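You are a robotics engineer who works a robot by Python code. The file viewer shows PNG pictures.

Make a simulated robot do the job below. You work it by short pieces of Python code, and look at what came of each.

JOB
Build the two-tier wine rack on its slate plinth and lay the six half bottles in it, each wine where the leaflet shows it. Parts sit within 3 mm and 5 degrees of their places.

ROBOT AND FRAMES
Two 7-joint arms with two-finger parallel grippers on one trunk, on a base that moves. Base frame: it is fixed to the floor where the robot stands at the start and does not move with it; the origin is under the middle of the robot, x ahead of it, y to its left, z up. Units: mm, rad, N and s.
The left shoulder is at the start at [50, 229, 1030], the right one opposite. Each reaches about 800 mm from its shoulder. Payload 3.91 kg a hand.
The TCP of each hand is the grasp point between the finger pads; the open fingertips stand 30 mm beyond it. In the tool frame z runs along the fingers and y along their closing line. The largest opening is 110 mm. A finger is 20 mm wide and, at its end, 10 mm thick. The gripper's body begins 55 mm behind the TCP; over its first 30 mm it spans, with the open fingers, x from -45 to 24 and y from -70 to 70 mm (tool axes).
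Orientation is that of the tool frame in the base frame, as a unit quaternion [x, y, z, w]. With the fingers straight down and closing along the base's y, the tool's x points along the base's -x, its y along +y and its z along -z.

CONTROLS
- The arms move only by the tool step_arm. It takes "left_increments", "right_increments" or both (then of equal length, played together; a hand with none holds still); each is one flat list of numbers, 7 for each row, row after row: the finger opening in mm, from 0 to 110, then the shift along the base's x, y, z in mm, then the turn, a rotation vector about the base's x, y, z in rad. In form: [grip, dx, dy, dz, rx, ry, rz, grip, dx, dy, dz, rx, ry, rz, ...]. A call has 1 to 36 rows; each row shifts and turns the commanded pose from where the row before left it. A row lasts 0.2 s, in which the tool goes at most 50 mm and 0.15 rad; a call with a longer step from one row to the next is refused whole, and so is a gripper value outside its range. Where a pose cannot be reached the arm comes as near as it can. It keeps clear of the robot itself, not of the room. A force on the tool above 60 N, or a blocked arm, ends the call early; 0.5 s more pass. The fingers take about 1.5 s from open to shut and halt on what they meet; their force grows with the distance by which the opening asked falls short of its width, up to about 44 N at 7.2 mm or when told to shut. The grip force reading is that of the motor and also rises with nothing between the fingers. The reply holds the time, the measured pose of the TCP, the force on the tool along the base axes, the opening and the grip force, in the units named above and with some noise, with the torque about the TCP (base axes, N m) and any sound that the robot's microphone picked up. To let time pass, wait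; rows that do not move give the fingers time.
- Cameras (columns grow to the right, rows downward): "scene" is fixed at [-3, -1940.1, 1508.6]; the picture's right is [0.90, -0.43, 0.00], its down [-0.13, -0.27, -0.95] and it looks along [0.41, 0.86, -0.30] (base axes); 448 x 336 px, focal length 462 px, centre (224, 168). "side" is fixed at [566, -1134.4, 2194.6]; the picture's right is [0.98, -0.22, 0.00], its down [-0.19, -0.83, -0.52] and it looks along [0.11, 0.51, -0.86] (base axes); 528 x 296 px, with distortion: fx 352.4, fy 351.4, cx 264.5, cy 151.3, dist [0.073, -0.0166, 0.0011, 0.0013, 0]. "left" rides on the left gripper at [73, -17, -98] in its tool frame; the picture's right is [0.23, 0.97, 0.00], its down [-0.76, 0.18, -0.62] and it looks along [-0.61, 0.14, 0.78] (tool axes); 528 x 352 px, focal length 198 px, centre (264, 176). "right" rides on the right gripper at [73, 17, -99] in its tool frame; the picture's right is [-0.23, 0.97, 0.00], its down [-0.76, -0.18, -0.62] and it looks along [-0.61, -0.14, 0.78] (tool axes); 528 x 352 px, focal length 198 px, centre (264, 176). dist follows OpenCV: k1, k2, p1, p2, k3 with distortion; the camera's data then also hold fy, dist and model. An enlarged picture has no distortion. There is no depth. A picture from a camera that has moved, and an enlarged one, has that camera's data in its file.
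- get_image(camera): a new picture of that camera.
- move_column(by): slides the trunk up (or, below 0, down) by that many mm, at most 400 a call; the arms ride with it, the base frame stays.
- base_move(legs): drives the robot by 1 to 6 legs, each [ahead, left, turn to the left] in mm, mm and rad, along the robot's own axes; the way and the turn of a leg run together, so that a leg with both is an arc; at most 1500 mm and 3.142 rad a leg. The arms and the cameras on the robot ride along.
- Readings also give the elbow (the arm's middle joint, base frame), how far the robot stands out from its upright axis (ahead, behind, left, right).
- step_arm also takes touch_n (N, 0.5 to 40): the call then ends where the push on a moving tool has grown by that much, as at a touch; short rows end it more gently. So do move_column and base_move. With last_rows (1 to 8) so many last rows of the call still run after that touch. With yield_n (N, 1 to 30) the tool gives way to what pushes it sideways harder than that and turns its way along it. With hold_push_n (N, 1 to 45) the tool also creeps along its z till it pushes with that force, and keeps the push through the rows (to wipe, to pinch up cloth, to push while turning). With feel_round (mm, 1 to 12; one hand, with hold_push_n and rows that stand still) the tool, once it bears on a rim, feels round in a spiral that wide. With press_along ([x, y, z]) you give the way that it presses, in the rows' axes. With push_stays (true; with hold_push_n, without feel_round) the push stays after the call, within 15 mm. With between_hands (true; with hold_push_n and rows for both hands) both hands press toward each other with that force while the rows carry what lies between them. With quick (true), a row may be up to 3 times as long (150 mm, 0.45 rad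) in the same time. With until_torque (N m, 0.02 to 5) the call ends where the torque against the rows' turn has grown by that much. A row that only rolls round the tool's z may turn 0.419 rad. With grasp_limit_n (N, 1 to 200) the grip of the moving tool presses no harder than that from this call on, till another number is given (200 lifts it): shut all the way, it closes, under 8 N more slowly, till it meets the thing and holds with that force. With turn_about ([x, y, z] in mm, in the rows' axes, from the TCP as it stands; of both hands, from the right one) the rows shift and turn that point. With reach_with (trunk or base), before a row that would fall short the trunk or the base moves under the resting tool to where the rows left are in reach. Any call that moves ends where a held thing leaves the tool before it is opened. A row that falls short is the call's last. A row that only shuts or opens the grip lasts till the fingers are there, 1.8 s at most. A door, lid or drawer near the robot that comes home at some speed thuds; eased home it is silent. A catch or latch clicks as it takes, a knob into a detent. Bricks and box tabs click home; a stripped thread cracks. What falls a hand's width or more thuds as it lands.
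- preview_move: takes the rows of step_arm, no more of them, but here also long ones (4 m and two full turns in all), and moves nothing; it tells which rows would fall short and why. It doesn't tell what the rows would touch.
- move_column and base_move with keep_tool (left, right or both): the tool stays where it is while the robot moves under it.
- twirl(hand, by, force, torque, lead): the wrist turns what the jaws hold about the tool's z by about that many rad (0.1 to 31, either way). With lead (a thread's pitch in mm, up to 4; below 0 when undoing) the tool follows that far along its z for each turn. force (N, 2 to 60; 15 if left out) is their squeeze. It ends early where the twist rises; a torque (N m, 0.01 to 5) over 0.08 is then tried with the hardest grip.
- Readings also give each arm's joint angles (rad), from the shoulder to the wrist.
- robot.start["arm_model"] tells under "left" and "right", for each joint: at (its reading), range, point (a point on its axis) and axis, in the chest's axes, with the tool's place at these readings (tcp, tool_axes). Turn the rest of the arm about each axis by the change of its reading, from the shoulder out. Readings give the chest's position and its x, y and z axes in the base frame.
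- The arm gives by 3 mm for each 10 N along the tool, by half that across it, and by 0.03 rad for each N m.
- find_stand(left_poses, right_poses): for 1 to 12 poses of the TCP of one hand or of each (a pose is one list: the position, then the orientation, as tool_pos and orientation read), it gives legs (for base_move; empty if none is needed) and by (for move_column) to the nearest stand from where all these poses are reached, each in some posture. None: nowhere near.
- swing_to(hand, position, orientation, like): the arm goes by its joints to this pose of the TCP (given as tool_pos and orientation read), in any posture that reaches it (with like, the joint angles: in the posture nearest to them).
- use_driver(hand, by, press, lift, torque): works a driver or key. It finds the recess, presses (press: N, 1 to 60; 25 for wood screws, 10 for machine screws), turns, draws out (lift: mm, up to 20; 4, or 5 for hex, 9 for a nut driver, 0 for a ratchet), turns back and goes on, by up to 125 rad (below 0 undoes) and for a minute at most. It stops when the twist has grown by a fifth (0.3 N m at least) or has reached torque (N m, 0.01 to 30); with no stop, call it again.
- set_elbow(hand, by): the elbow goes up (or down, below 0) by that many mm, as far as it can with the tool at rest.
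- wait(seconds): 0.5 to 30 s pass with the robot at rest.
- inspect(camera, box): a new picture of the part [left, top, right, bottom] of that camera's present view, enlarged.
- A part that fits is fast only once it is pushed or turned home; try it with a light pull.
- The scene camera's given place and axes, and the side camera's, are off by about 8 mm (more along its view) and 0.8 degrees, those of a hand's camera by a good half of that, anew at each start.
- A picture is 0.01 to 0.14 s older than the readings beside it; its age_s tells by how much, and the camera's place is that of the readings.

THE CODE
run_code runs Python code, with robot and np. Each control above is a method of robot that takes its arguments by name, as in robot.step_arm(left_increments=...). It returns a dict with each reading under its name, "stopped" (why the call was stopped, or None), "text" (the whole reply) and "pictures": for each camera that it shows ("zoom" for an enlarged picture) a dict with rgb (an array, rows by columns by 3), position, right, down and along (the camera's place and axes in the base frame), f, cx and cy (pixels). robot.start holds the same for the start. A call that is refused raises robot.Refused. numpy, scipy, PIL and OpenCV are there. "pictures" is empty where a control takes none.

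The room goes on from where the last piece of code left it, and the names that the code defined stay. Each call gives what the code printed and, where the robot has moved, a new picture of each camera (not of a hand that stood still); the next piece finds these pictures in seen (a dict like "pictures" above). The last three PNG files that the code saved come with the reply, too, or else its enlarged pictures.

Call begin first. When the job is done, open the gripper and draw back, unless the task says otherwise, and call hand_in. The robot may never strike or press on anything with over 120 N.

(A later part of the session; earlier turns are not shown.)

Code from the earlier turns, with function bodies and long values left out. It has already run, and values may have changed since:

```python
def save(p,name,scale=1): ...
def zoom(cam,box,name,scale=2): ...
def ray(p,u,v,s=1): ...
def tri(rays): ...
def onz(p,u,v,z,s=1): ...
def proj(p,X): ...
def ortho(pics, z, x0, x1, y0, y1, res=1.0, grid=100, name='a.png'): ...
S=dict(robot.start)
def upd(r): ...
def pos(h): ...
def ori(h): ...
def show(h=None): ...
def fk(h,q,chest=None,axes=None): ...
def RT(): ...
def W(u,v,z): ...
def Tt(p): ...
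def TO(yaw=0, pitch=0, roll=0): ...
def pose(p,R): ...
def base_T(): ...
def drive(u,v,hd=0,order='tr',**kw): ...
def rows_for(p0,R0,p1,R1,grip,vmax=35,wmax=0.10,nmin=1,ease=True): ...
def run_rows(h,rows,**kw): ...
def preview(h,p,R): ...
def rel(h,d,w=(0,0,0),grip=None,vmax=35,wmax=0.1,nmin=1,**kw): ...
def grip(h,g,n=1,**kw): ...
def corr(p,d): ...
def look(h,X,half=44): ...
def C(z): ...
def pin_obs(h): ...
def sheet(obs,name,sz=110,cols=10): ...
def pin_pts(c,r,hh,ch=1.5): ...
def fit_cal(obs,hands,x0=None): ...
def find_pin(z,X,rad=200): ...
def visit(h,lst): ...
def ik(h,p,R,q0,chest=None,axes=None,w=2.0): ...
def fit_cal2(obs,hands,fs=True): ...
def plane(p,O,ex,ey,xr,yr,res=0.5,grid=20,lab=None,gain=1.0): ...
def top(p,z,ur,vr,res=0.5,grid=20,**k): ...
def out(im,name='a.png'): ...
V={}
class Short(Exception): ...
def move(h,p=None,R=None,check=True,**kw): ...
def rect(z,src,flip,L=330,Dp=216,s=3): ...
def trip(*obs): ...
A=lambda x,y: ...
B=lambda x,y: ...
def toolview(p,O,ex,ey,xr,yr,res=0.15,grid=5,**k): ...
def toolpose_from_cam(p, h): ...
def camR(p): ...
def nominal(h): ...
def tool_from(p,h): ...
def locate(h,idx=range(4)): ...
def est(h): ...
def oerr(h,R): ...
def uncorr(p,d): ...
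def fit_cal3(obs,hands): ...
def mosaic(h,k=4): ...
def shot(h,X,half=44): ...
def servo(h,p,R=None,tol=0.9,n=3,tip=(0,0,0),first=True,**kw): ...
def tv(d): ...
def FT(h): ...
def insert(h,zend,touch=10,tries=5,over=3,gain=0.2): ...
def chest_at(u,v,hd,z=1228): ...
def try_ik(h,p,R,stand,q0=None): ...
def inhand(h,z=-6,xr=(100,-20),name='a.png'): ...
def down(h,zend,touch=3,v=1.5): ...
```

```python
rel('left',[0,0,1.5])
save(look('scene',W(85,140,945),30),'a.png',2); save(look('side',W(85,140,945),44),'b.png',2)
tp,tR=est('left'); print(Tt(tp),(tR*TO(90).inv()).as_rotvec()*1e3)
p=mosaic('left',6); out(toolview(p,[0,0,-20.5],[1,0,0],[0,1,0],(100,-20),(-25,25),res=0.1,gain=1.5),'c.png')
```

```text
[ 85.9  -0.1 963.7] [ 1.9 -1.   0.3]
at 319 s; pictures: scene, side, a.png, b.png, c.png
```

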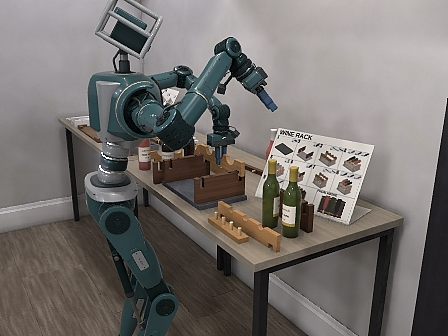

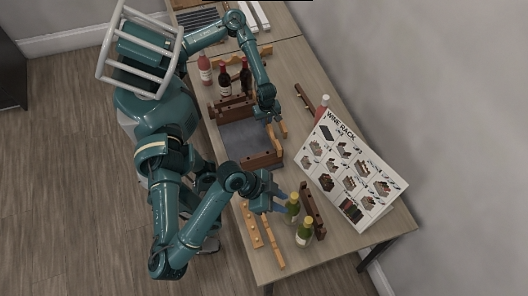

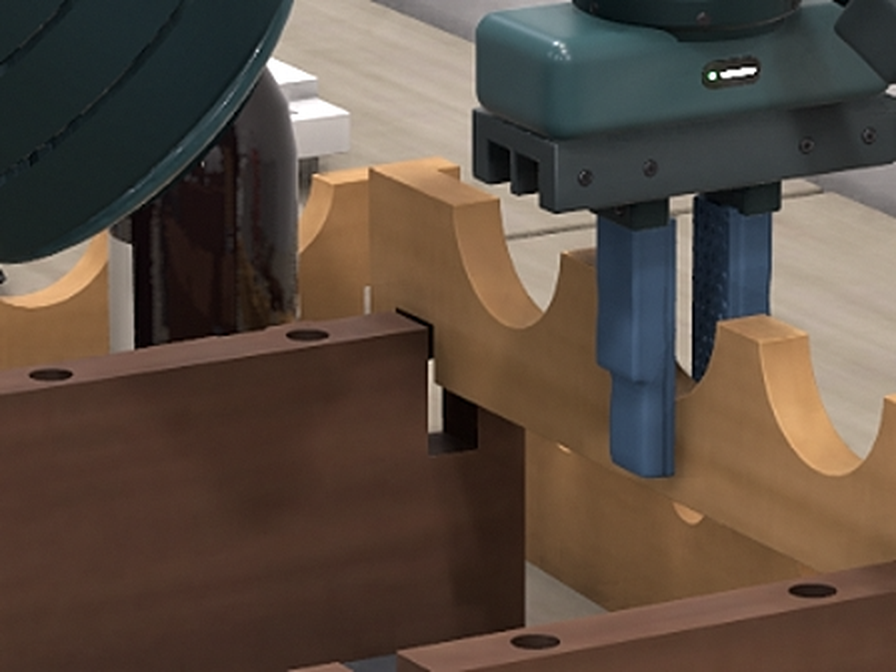

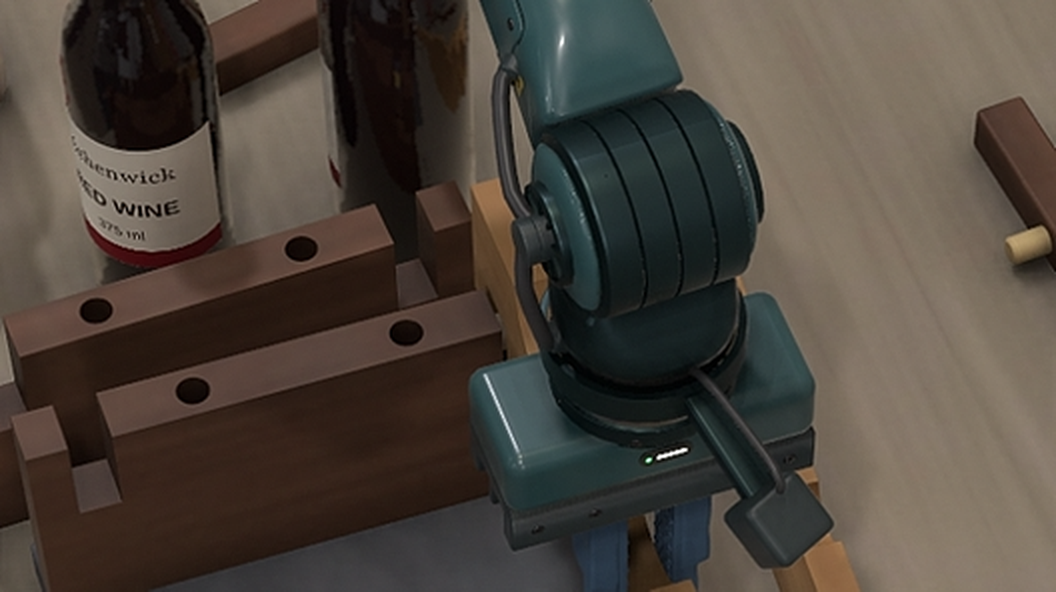

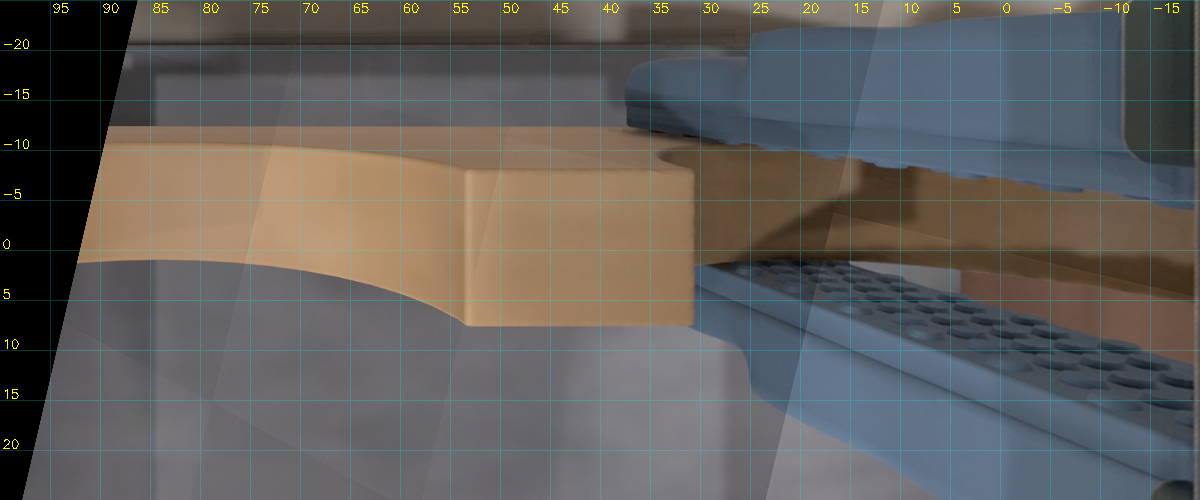

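```python
rel('left',tv([-1.8,0,0])); upd(robot.wait(seconds=0.5)); print(Tt(est('left')[0]))
down('left',916,touch=4)
save(look('scene',W(85,-130,930),30),'a.png',2); save(look('scene',W(85,140,930),30),'b.png',2)
```

```text
[ 84.3  -0.4 963.4]
STOPPED stopped in row 13 (left hand): the force on the tool changed by as much as was asked; the commanded pose now lies on the row's line, as far along as the tool got
 at [ 84.2   0.3 947.1] F (array([-0.3, -0.2, -1.4]), [-0.06, 0.02, -0.02]) (array([ 0. ,  0.1, -1.2]), [0.02, -0.02, -0.02])
at 324 s; pictures: scene, left, side, a.png, b.png
```

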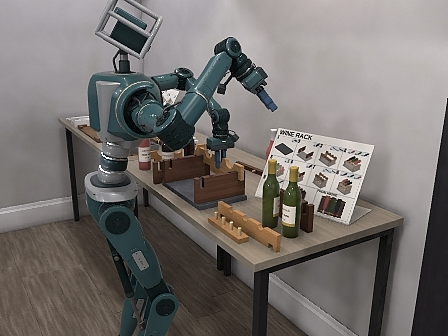

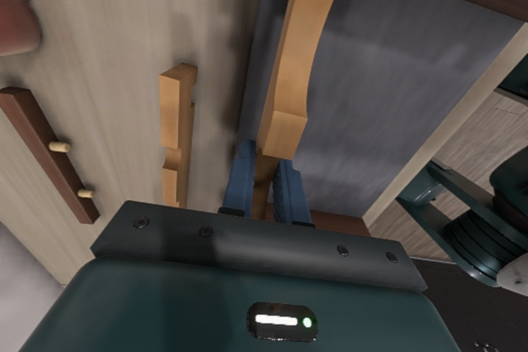

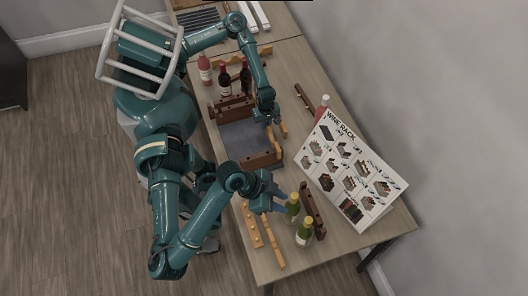

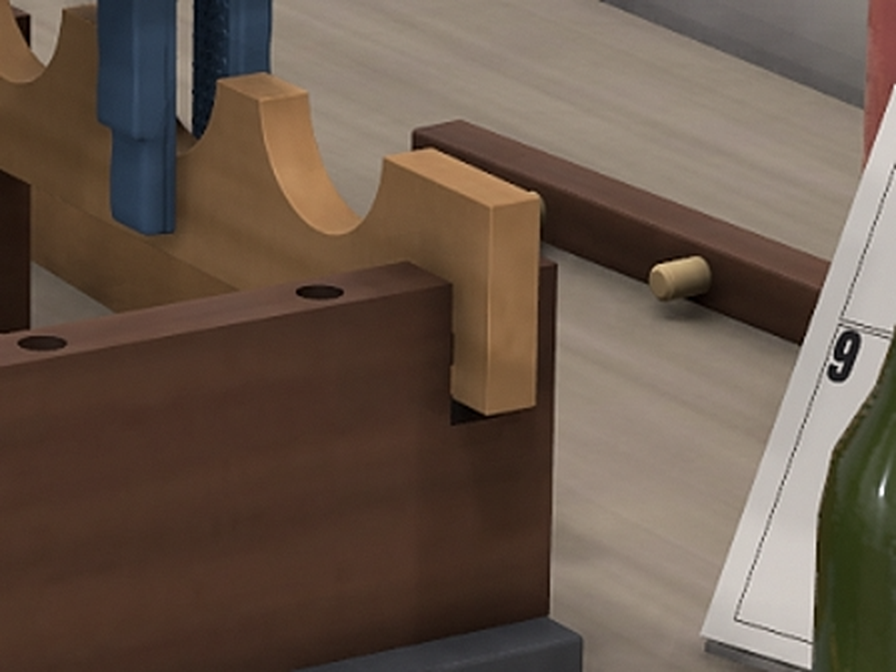

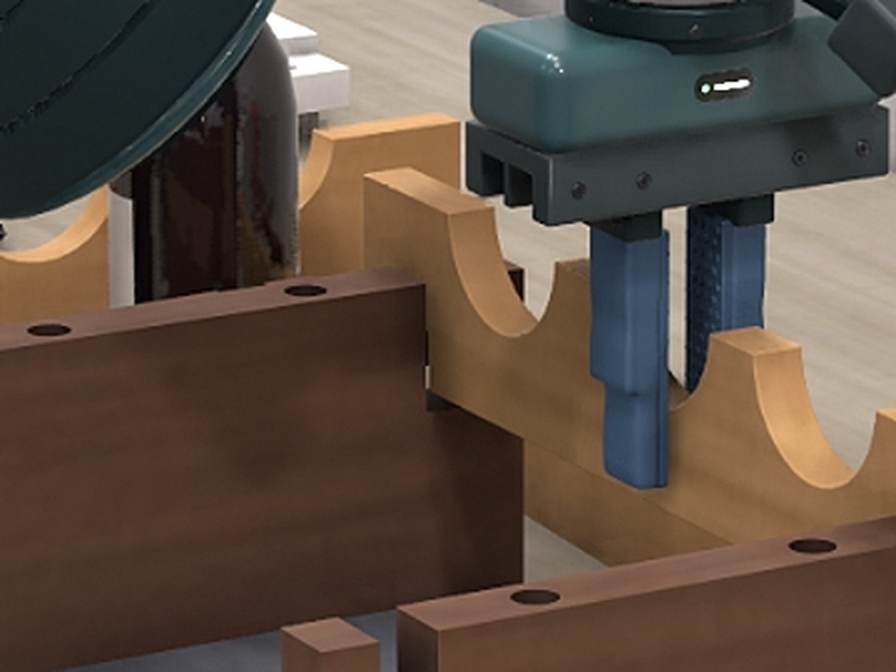

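```python
down('left',916,touch=6)
save(look('scene',W(85,-130,920),30),'a.png',2); save(look('scene',W(85,140,920),30),'b.png',2)
```

```text
STOPPED stopped in row 21 (left hand): the force on the tool changed by as much as was asked; the commanded pose now lies on the row's line, as far along as the tool got
 at [ 84.3   0.4 922.7] F (array([-0. , -0.9,  0. ]), [0.04, 0.02, -0.01]) (array([ 0.8, -0.8,  0.1]), [0.08, 0.02, 0.0])
at 329 s; pictures: scene, left, side, a.png, b.png
```

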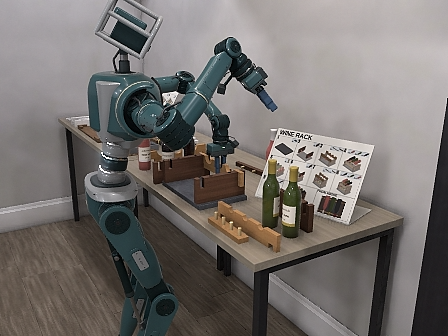

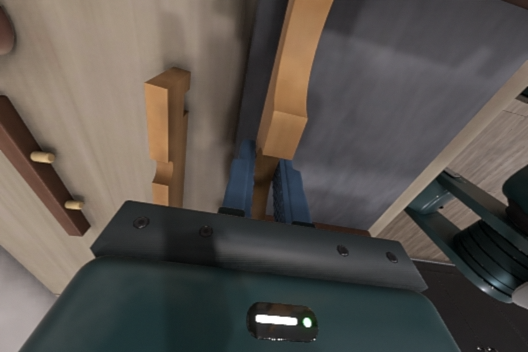

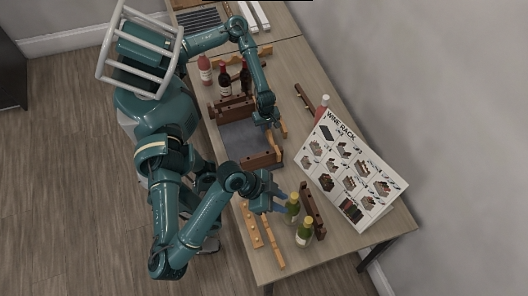

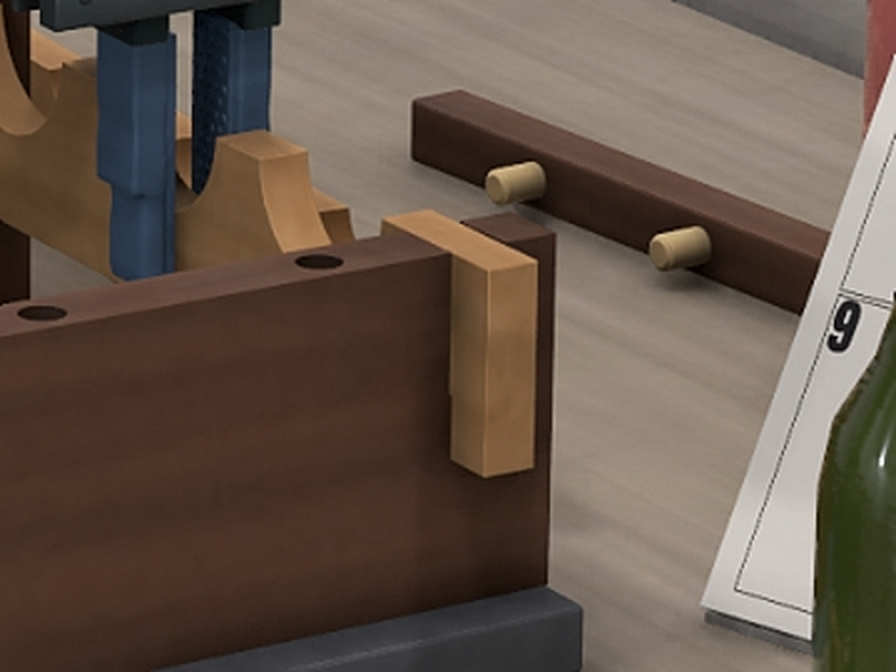

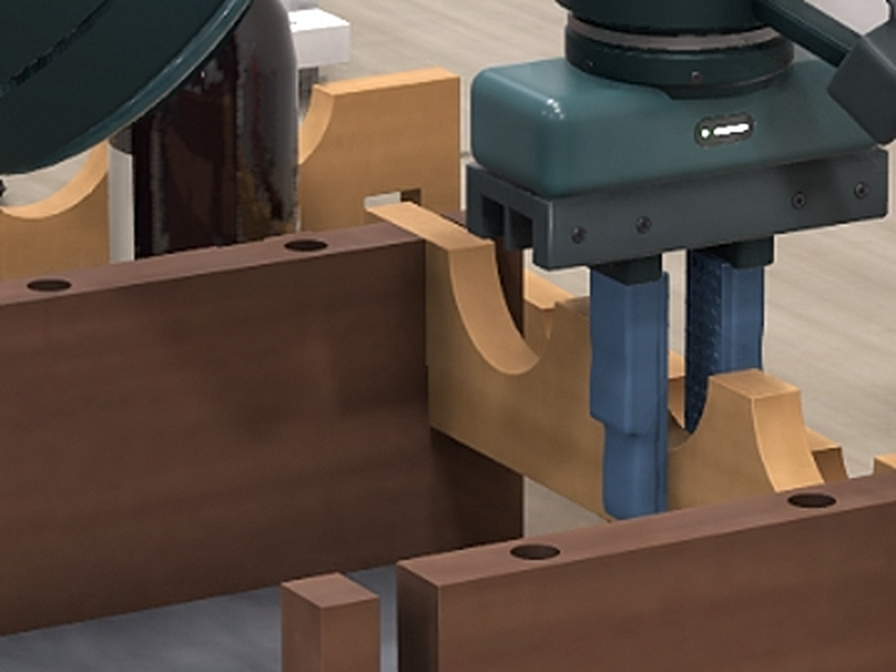

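```python
grip('left',34); upd(robot.wait(seconds=0.5))
rel('left',[0,0,80],vmax=20)
move('left',W(181,139,1010),TO(86.4,0)); upd(robot.wait(seconds=0.5))
V['t']=mosaic('left',4)
out(toolview(V['t'],[24,0,0],[0,1,0],[0,0,1],(-90,90),(-95,-30),res=0.15,gain=2),'a.png')
out(top(V['t'],877,(150,220),(40,260),0.2,10),'b.png')
save(look('scene',pos('left')+[0,0,50],40),'c.png',2)
```

```text
at 334 s; pictures: scene, left, side, a.png, b.png, c.png
```

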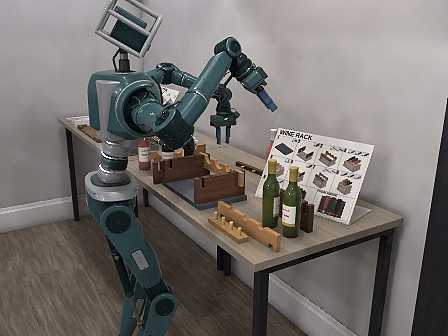

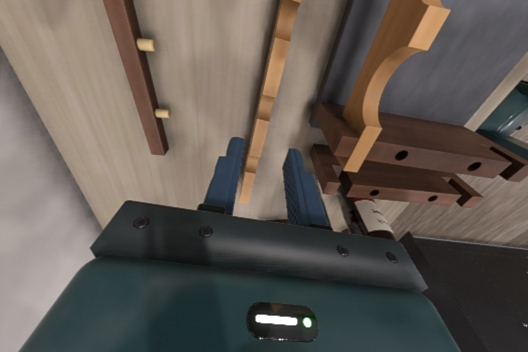

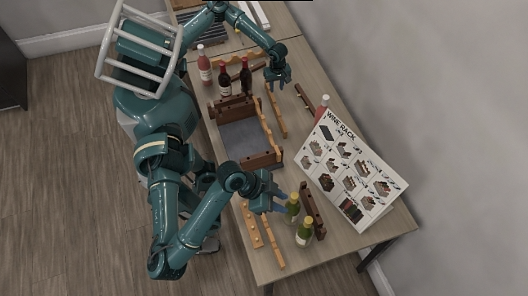

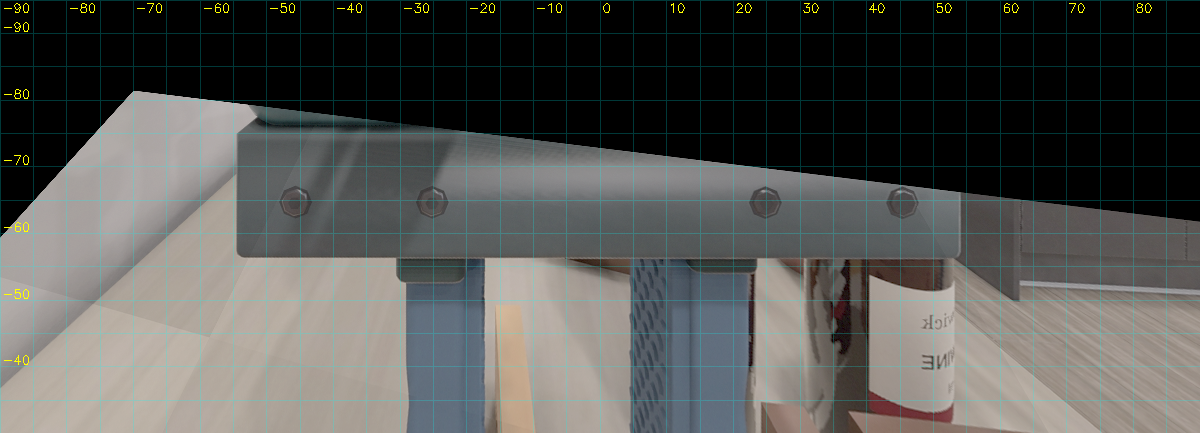

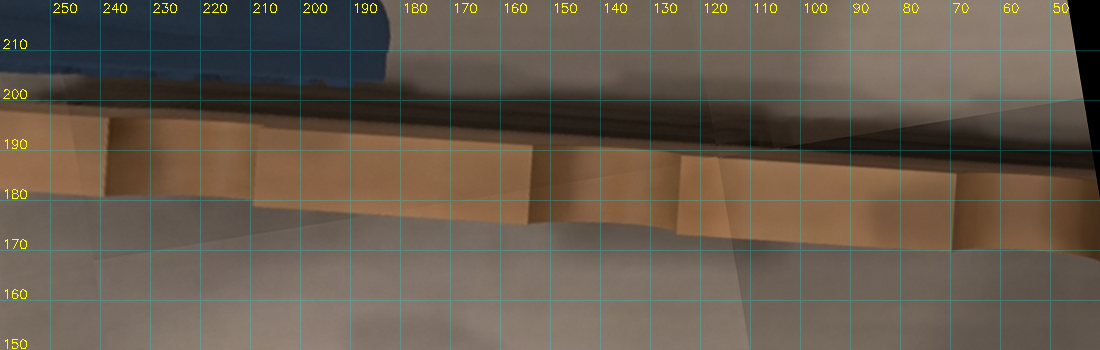

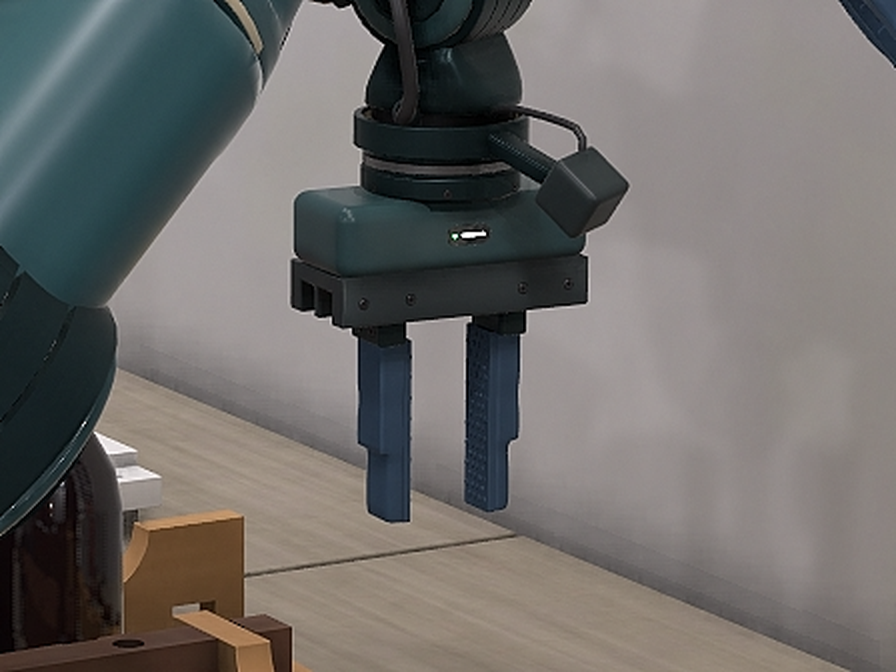

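```python
servo('left',W(182,139.1,930),TO(86.4,0))
servo('left',W(182,139.1,860),TO(86.4,0),vmax=12,touch_n=6); show('left')
grip('left',0); upd(robot.wait(seconds=0.5)); print(Tt(est('left')[0]),FT('left'),S['left_opening'])
rel('left',[0,0,20],vmax=8); print(FT('left'))
move('left',W(190,130,1020),TO(88,0),vmax=25)
inhand('left',z=-17.5);
```

```text
servo left [182.2 138.9 930.6] tip err [ 0.2 -0.2  0.6] rot err mrad [-2.2  1.9 -0.7]
servo left [181.4 138.6 860.3] tip err [-0.6 -0.5  0.3] rot err mrad [ 3.3 -4.1  0.3]
left p [ 854.7 -109.5  861. ] x [0.052, -0.999, -0.004] z [0.004, 0.004, -1.0] F [0.4, 0.6, 0.1] M [-0.03, 0.01, -0.01] open 33.5 gf 0.1 
   q [1.511, 0.661, -2.072, 1.489, -1.583, 1.035, -0.613] elb [679.9, 75.7, 1203.4]
t 342.2 base [348.0, -307.3, -0.064] chest [349.6, -306.2, 1228.2] out [550.0, 295.0, 479.0, 600.0] stopped None
[181.4 139.3 860.7] (array([-0.1, -0.3,  0.6]), [0.03, 0.04, -0.01]) 15.9
(array([ 0.3,  0.9, -1.9]), [-0.03, 0.0, 0.0])
at 347 s; pictures: scene, left, side, a.png
```

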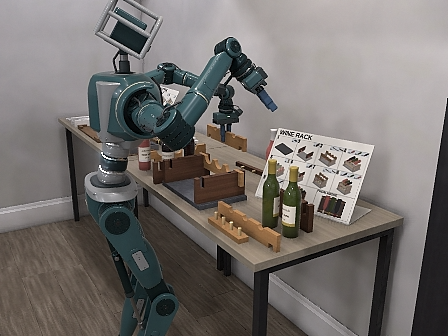

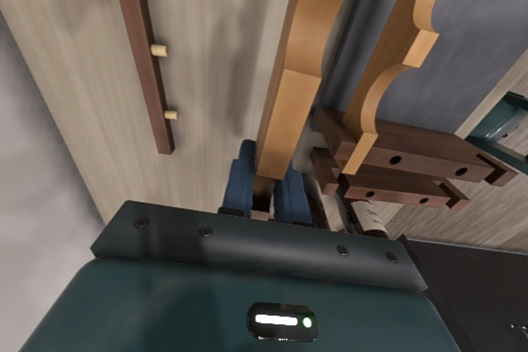

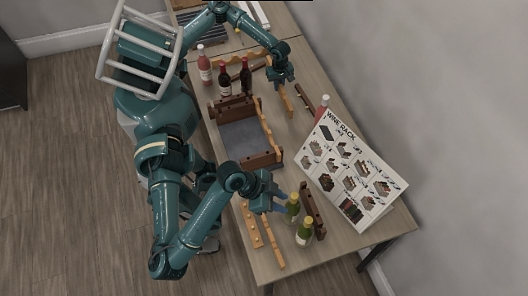

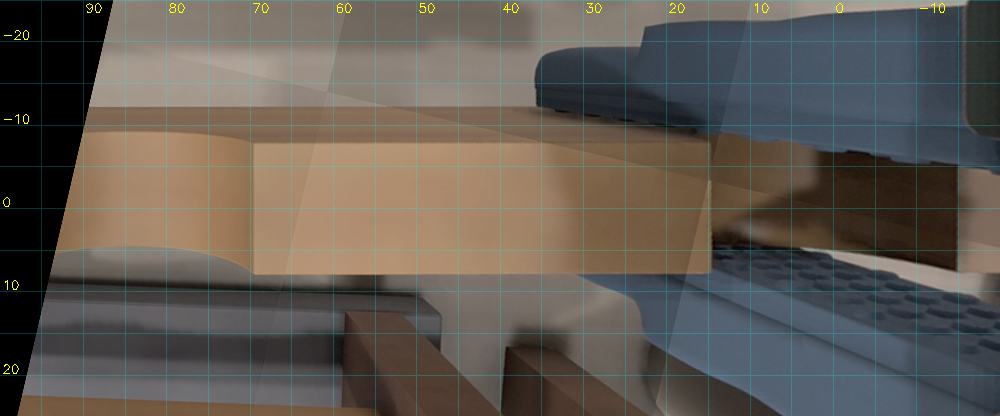

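```python
move('left',W(135,20,1020),TO(90,0)); move('left',W(60,0,1020),TO(90,0))
drive(-440,-20,-10)
servo('left',W(-85.2,0.4,968),TO(90,0),tip=(0,0,25),tol=0.6,n=4,touch_n=3); show('left')
save(look('scene',W(-85,-135,935),30),'a.png',2); save(look('scene',W(-85,140,935),30),'b.png',2)
```

```text
off by [ 0.7 -3.9  0.2] 0.25 deg
base [-434.9  -18.4  -10.1] None
STOPPED stopped in row 3 (left hand): the force on the tool changed by as much as was asked; the commanded pose now lies on the row's line, as far along as the tool got
  off by [15.  -2.9 15.7] 0.27 deg
servo: large error [-16.5   2.3 -15.1]
servo left [-69.   -3.9 983.1] tip err [16.2 -4.2 15.1] rot err mrad [ 4.3 -0.6  2.4]
left p [ 621.6 -280.6  983.7] x [0.116, -0.993, -0.004] z [0.001, 0.004, -1.0] F [0.2, 0.7, 2.4] M [-0.03, 0.05, 0.03] open 15.9 gf 43.8 
   q [1.782, 0.487, -1.988, 2.061, -1.55, 1.208, 0.138] elb [607.5, -0.6, 1282.5]
t 354.3 base [260.8, -336.5, -0.062] chest [259.6, -337.8, 1228.4] out [418.0, 295.0, 424.0, 600.0] stopped None
at 354 s; pictures: scene, right, left, side, a.png, b.png
```

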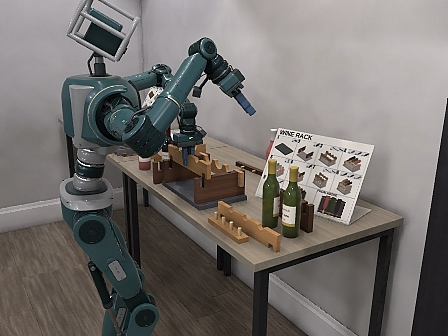

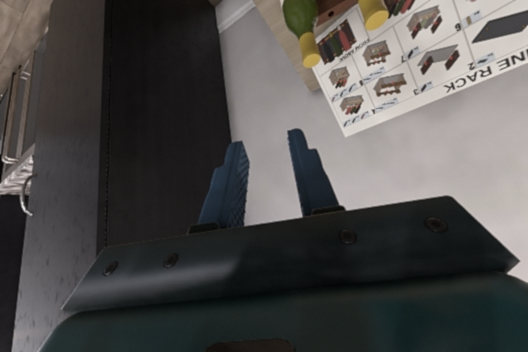

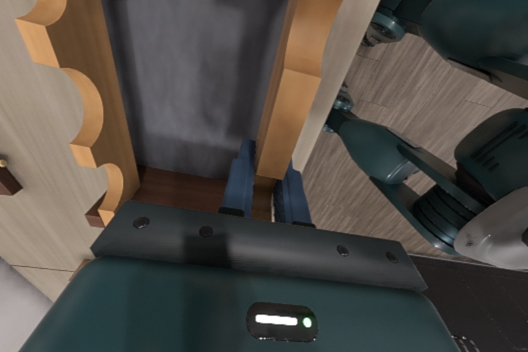

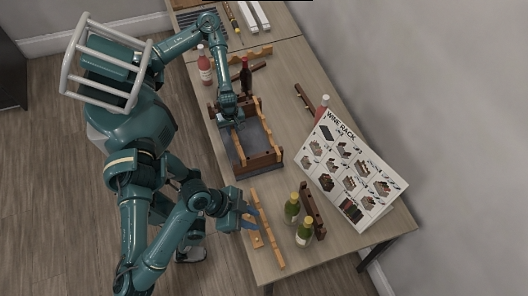

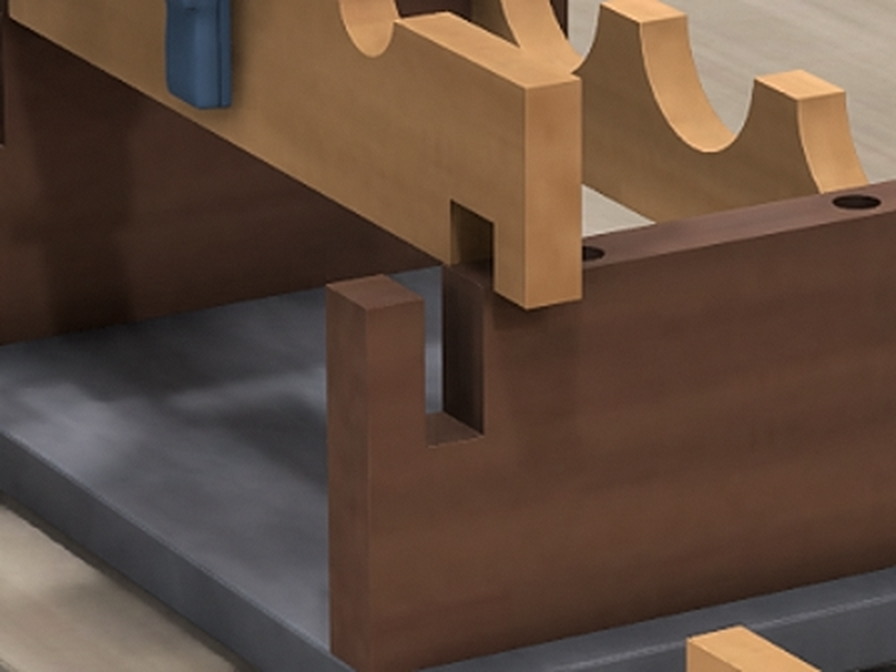

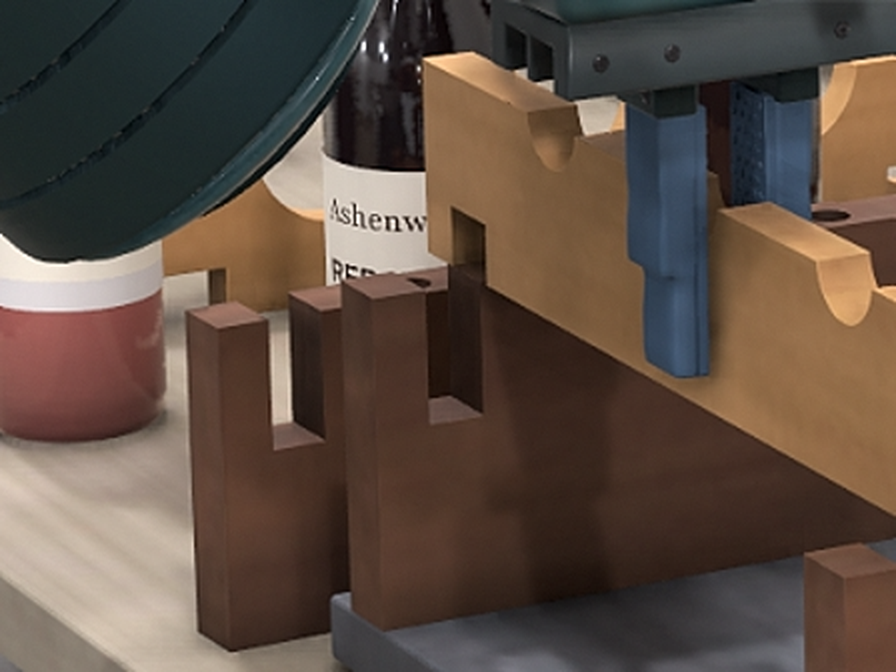

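```python
rel('left',[0,0,8])
servo('left',W(-85.4,0.4,990),TO(90,0),tip=(0,0,25),tol=0.6,n=4)
down('left',968,touch=3,v=3)
save(look('scene',W(-85,-135,935),30),'a.png',2); save(look('scene',W(-85,140,935),30),'b.png',2)
inhand('left',z=-17.5,name='c.png');
```

```text
servo left [-85.6   0.9 989.2] tip err [-0.3  0.5 -0.8] rot err mrad [2.5 0.9 2.3]
 at [-85.5  -0.5 967.8] F (array([-0. , -0.1, -1.7]), [0.05, 0.03, -0.09]) (array([ 0.5, -0.4, -2.2]), [-0.02, 0.02, -0.09])
at 363 s; pictures: scene, left, side, a.png, b.png, c.png
```

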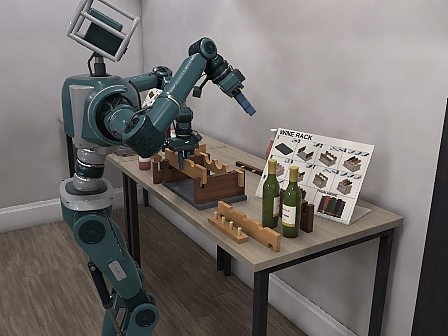

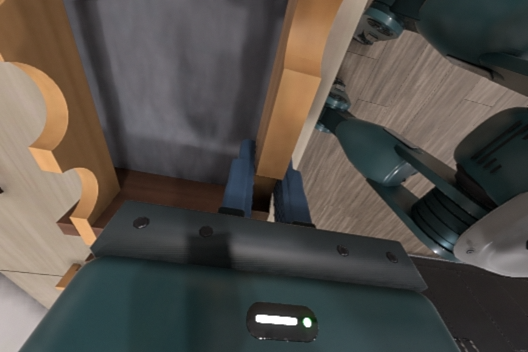

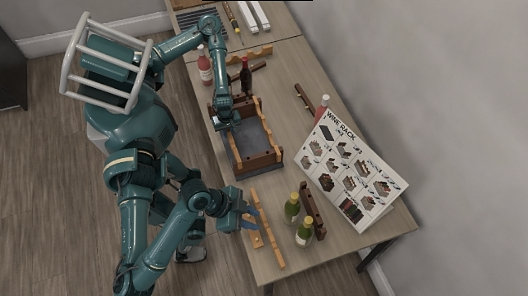

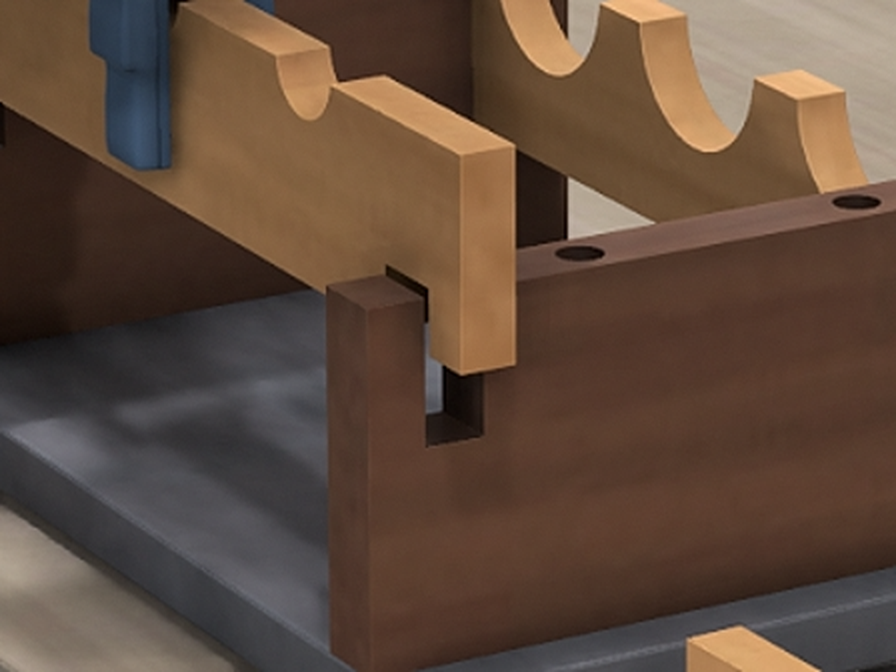

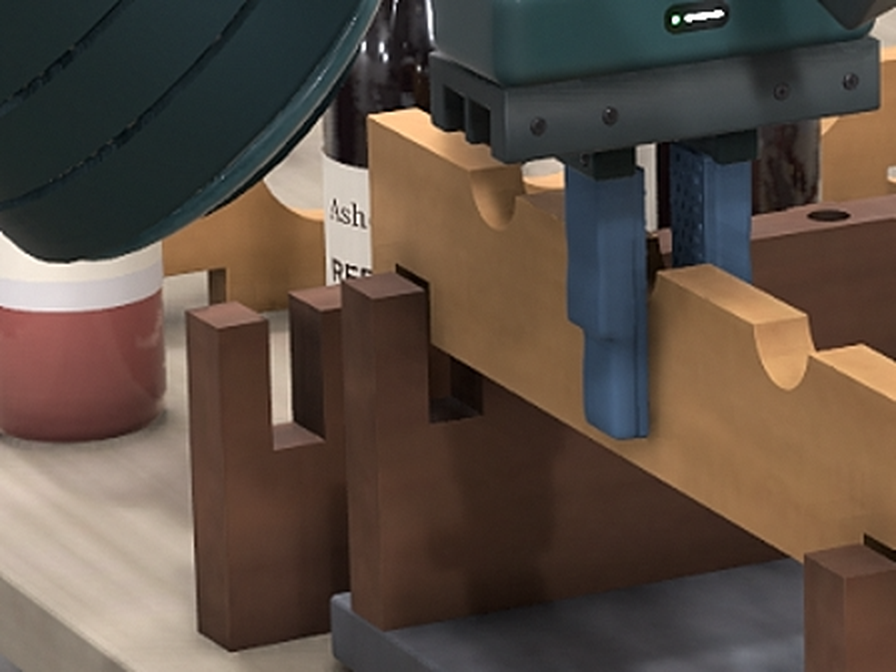

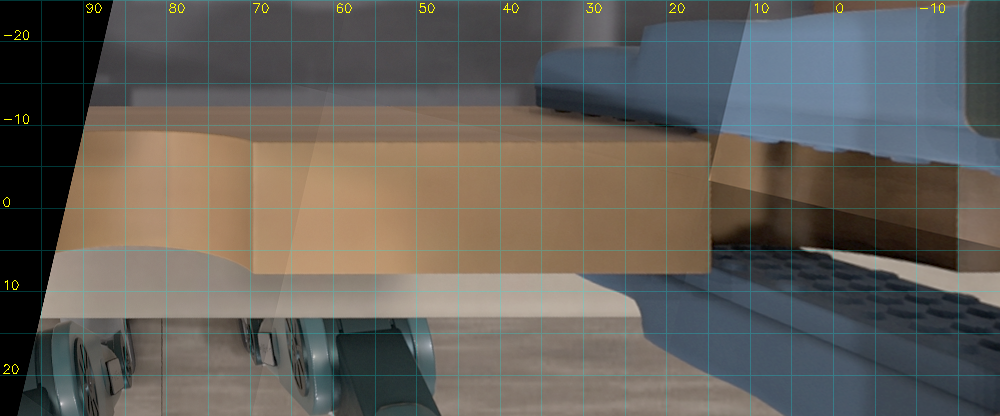

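```python
rel('left',tv([-0.3,0.2,0]))
for i in range(3):
    down('left',920,touch=5)
    z=est('left')[0][2]
    if z<927 or z>962: break
save(look('scene',W(-85,-135,920),30),'a.png',2); save(look('scene',W(-85,140,920),30),'b.png',2)
```

```text
STOPPED stopped in row 32 (left hand): the force on the tool changed by as much as was asked; the commanded pose now lies on the row's line, as far along as the tool got
 at [-86.3   0.6 924.7] F (array([ 0.6,  0.5, -2.6]), [0.0, 0.01, -0.04]) (array([ 3. , -1. , -3.1]), [0.01, 0.05, -0.07])
at 371 s; pictures: scene, left, side, a.png, b.png
```

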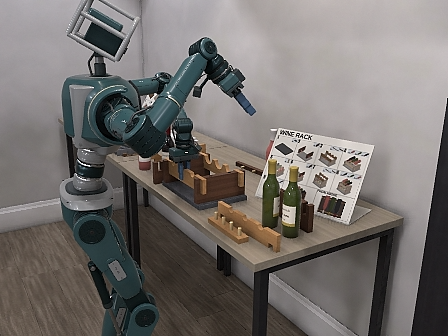

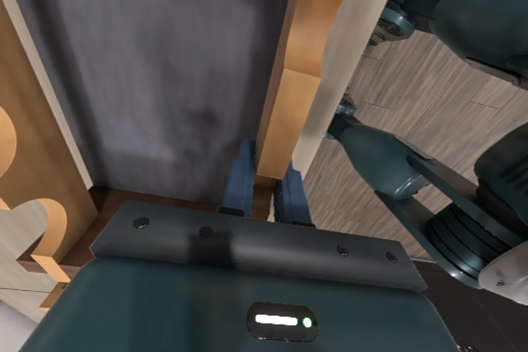

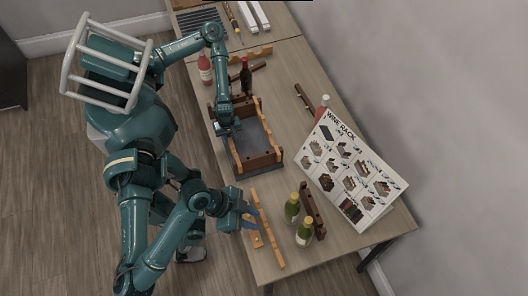

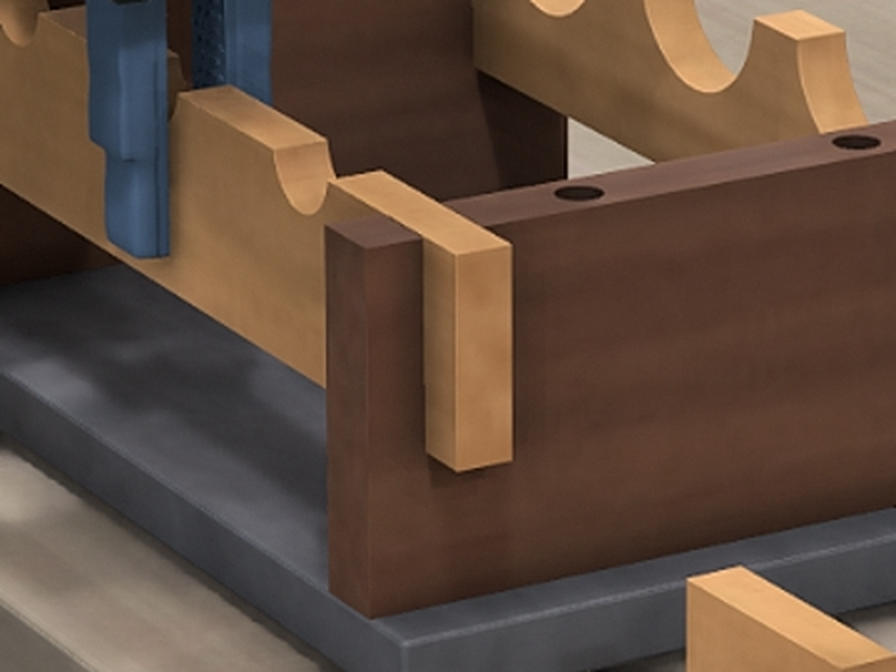

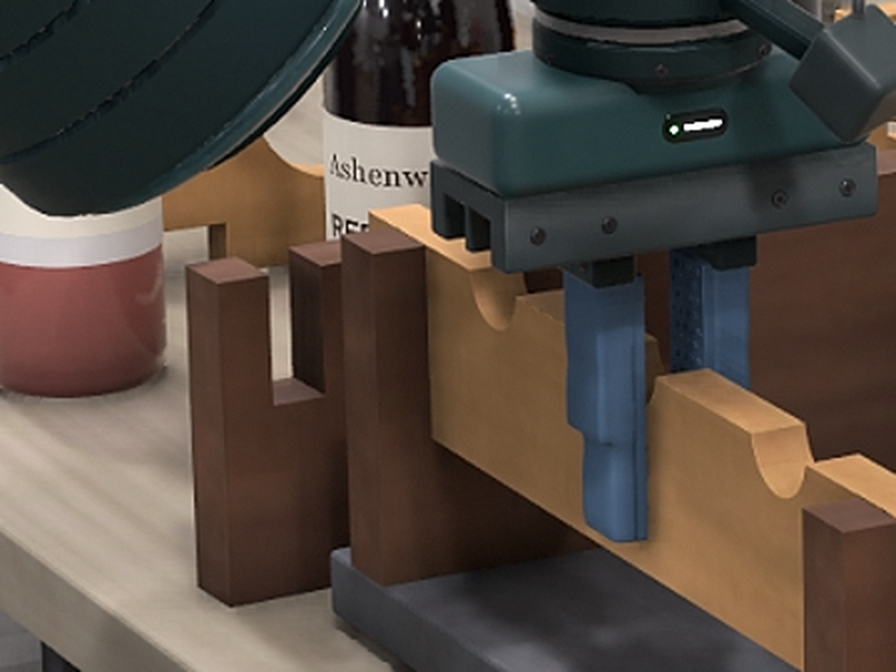

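```python
grip('left',34); upd(robot.wait(seconds=0.5))
rel('left',[0,0,80],vmax=20)
move('left',W(0,60,1170),TO(90,0),grip=90)
drive(-560,0,0,order='rt')
move('left',W(-90,250,1160),TO(135,0))
move('left',W(-90,380,1160),TO(180,0)); upd(robot.wait(seconds=0.5)); show()
V['t']=mosaic('left',4)
out(top(V['t'],1061,(-140,40),(250,470),0.2,10),'a.png'); out(top(V['t'],821,(-180,40),(160,500),0.3,10),'b.png'); print(Tt(V['t']['position']))
```

```text
base [-554.7   -0.3   -0.1] None
  off by [-2.7  3.4 -0.8] 0.29 deg
  off by [ 2.8 -3.5  2.1] 0.32 deg
left p [ 561.1   95.4 1162.1] x [0.993, 0.116, 0.004] z [0.004, 0.004, -1.0] F [1.1, -0.8, 0.3] M [-0.01, 0.01, -0.03] open 90.0 gf 0.0 
   q [2.128, 1.08, -1.941, 1.573, -1.321, 1.696, 0.468] elb [274.5, 179.5, 1309.3]
right p [ 553.7 -722.4 1280.8] x [-0.767, 0.049, -0.64] z [0.638, -0.046, -0.769] F [0.6, 0.6, 0.2] M [-0.03, -0.01, -0.02] open 30.0 gf 0.0 
   q [2.295, 1.599, -1.52, 2.105, -1.627, 1.705, -2.508] elb [254.0, -865.5, 1237.5]
t 381.9 base [139.8, -332.0, 0.113] chest [136.9, -332.1, 1229.1] out [567.0, 295.0, 559.0, 600.0] stopped None
[  -5.1  394.3 1266.4]
at 382 s; pictures: scene, right, left, side, a.png, b.png
```

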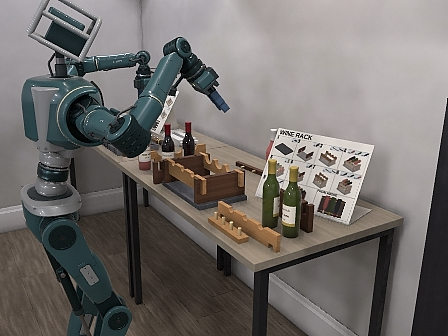

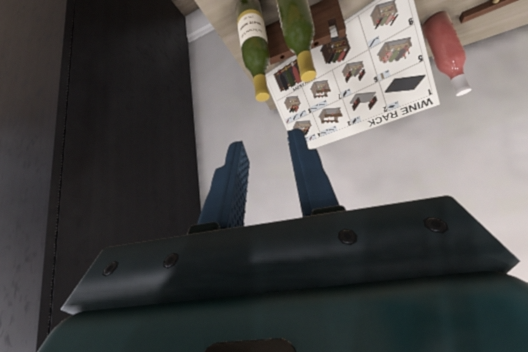

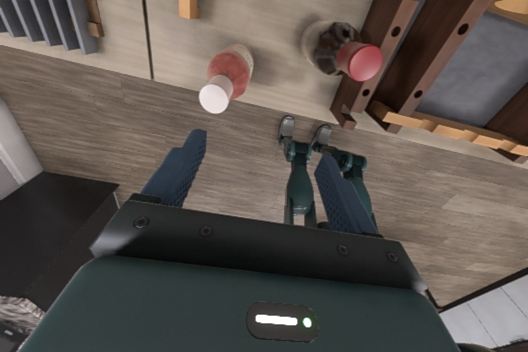

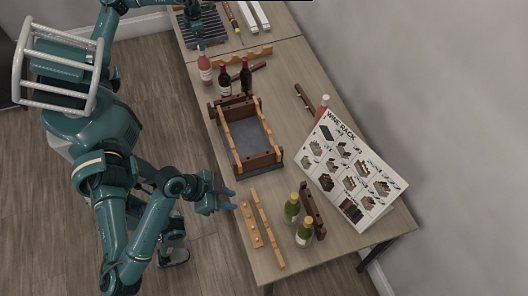

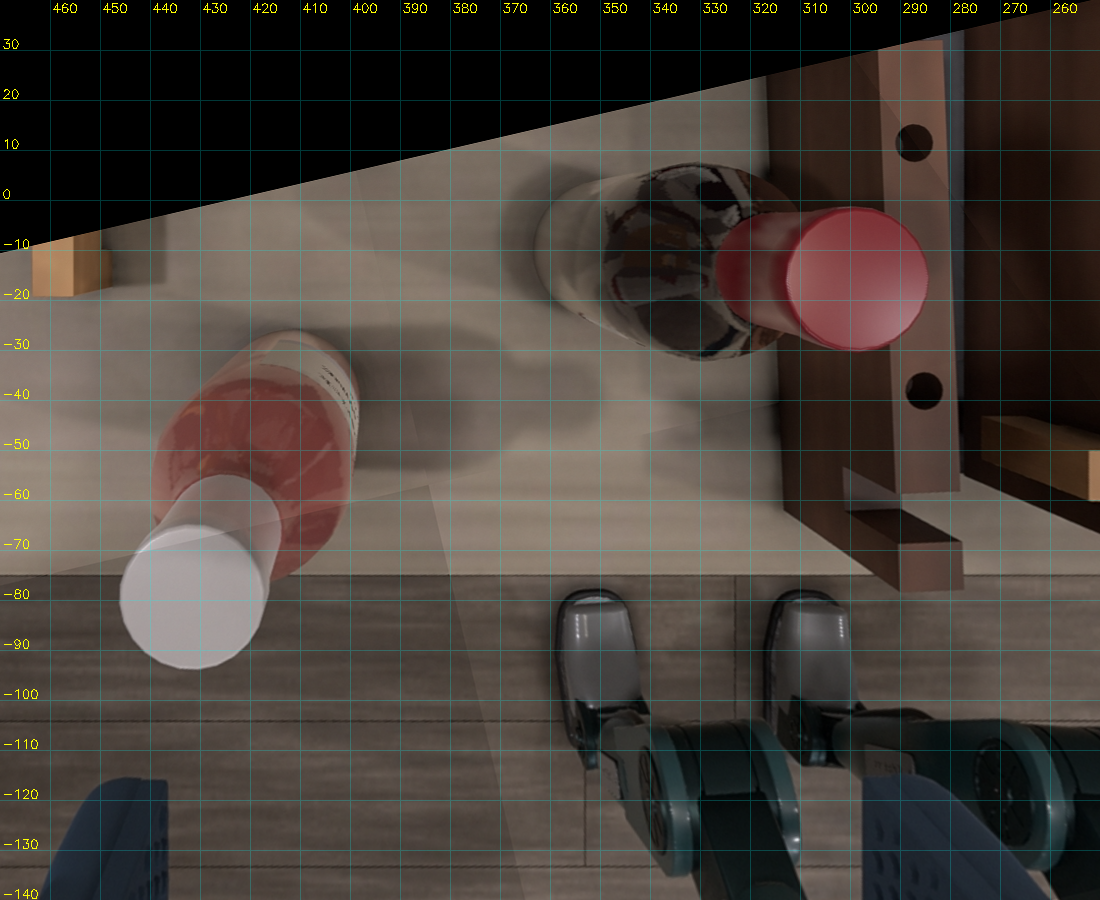

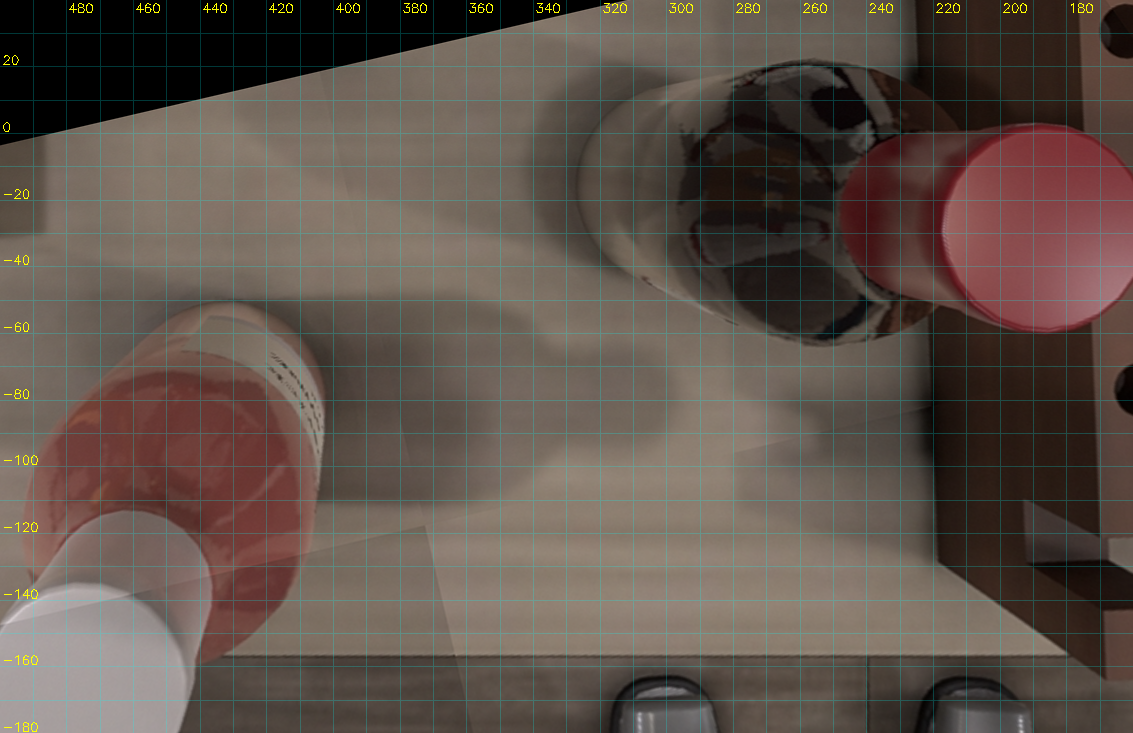

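```python
DEP=10.0; HG=100.0
def pickpose(u,v,psi,back=0,up=0):
    R=TO(psi,60,180); d=RT().apply([np.cos(np.radians(psi)),np.sin(np.radians(psi)),0])
    return W(u,v,821+HG+up)-R.apply([0,0,DEP])-d*back,R
def placepose(v,z,du=0):
    R=TO(0,30,0); return W(125.2-HG+du,v,z)-R.apply([0,0,DEP]),R
p,R=pickpose(-79.7,431.8,15,back=110,up=170)
print(Tt(p),preview('left',p,R))
p2,R2=pickpose(-79.7,431.8,15,back=110)
try_ik('left',p,R,(-555,0,0,1229)); try_ik('left',p2,R,(-555,0,0,1229))
move('left',W(-200,400,1160),TO(195,0)); move('left',p,R); show('left')
move('left',p2,R); show('left')
```

```text
[-194.3  401.1 1096. ] left hand would fall short: row 1 (row 1: joint 4 at its end (1 is at the shoulder); short by 19.0 mm and 0.14 rad; the last pose is in reach with the trunk moved by -150.0 mm; with reach_with the robot looks for a place from which the rows are in reach)
(-555, 0, 0, 1229) err 27.8 q [2.33, 2.09, -2.32, 2.49, -2.55, 1.06, 0.86] sh [-505.  229. 1229.] el [-598.6  504.8 1120.9] wr [-333.5  380.7 1189.4]
(-555, 0, 0, 1229) err 62.3 q [2.11, 2.25, -2.55, 2.34, -2.84, 0.63, 0.88] sh [-505.  229. 1229.] el [-656.9  476.9 1119.5] wr [-368.7  407.1 1069.8]
  off by [-1.7  1.3 -2.6] 0.23 deg
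Traceback (most recent call last):
  File "code59", line 12, in <module>
    move('left',W(-200,400,1160),TO(195,0)); move('left',p,R); show('left')
                                             ~~~~^^^^^^^^^^^^
  File "code22", line 7, in move
    if 'every row is in reach' not in t: raise Short(t)
                                         ^^^^^^^^^^^^^^
Short: left hand would fall short: row 1 (row 1: joint 4 at its end (1 is at the shoulder); short by 14.0 mm and 0.244 rad; the last pose is in reach with the trunk moved by -150.0 mm; with reach_with the robot looks for a place from which the rows are in reach)
at 383 s; pictures: scene, left, side
```

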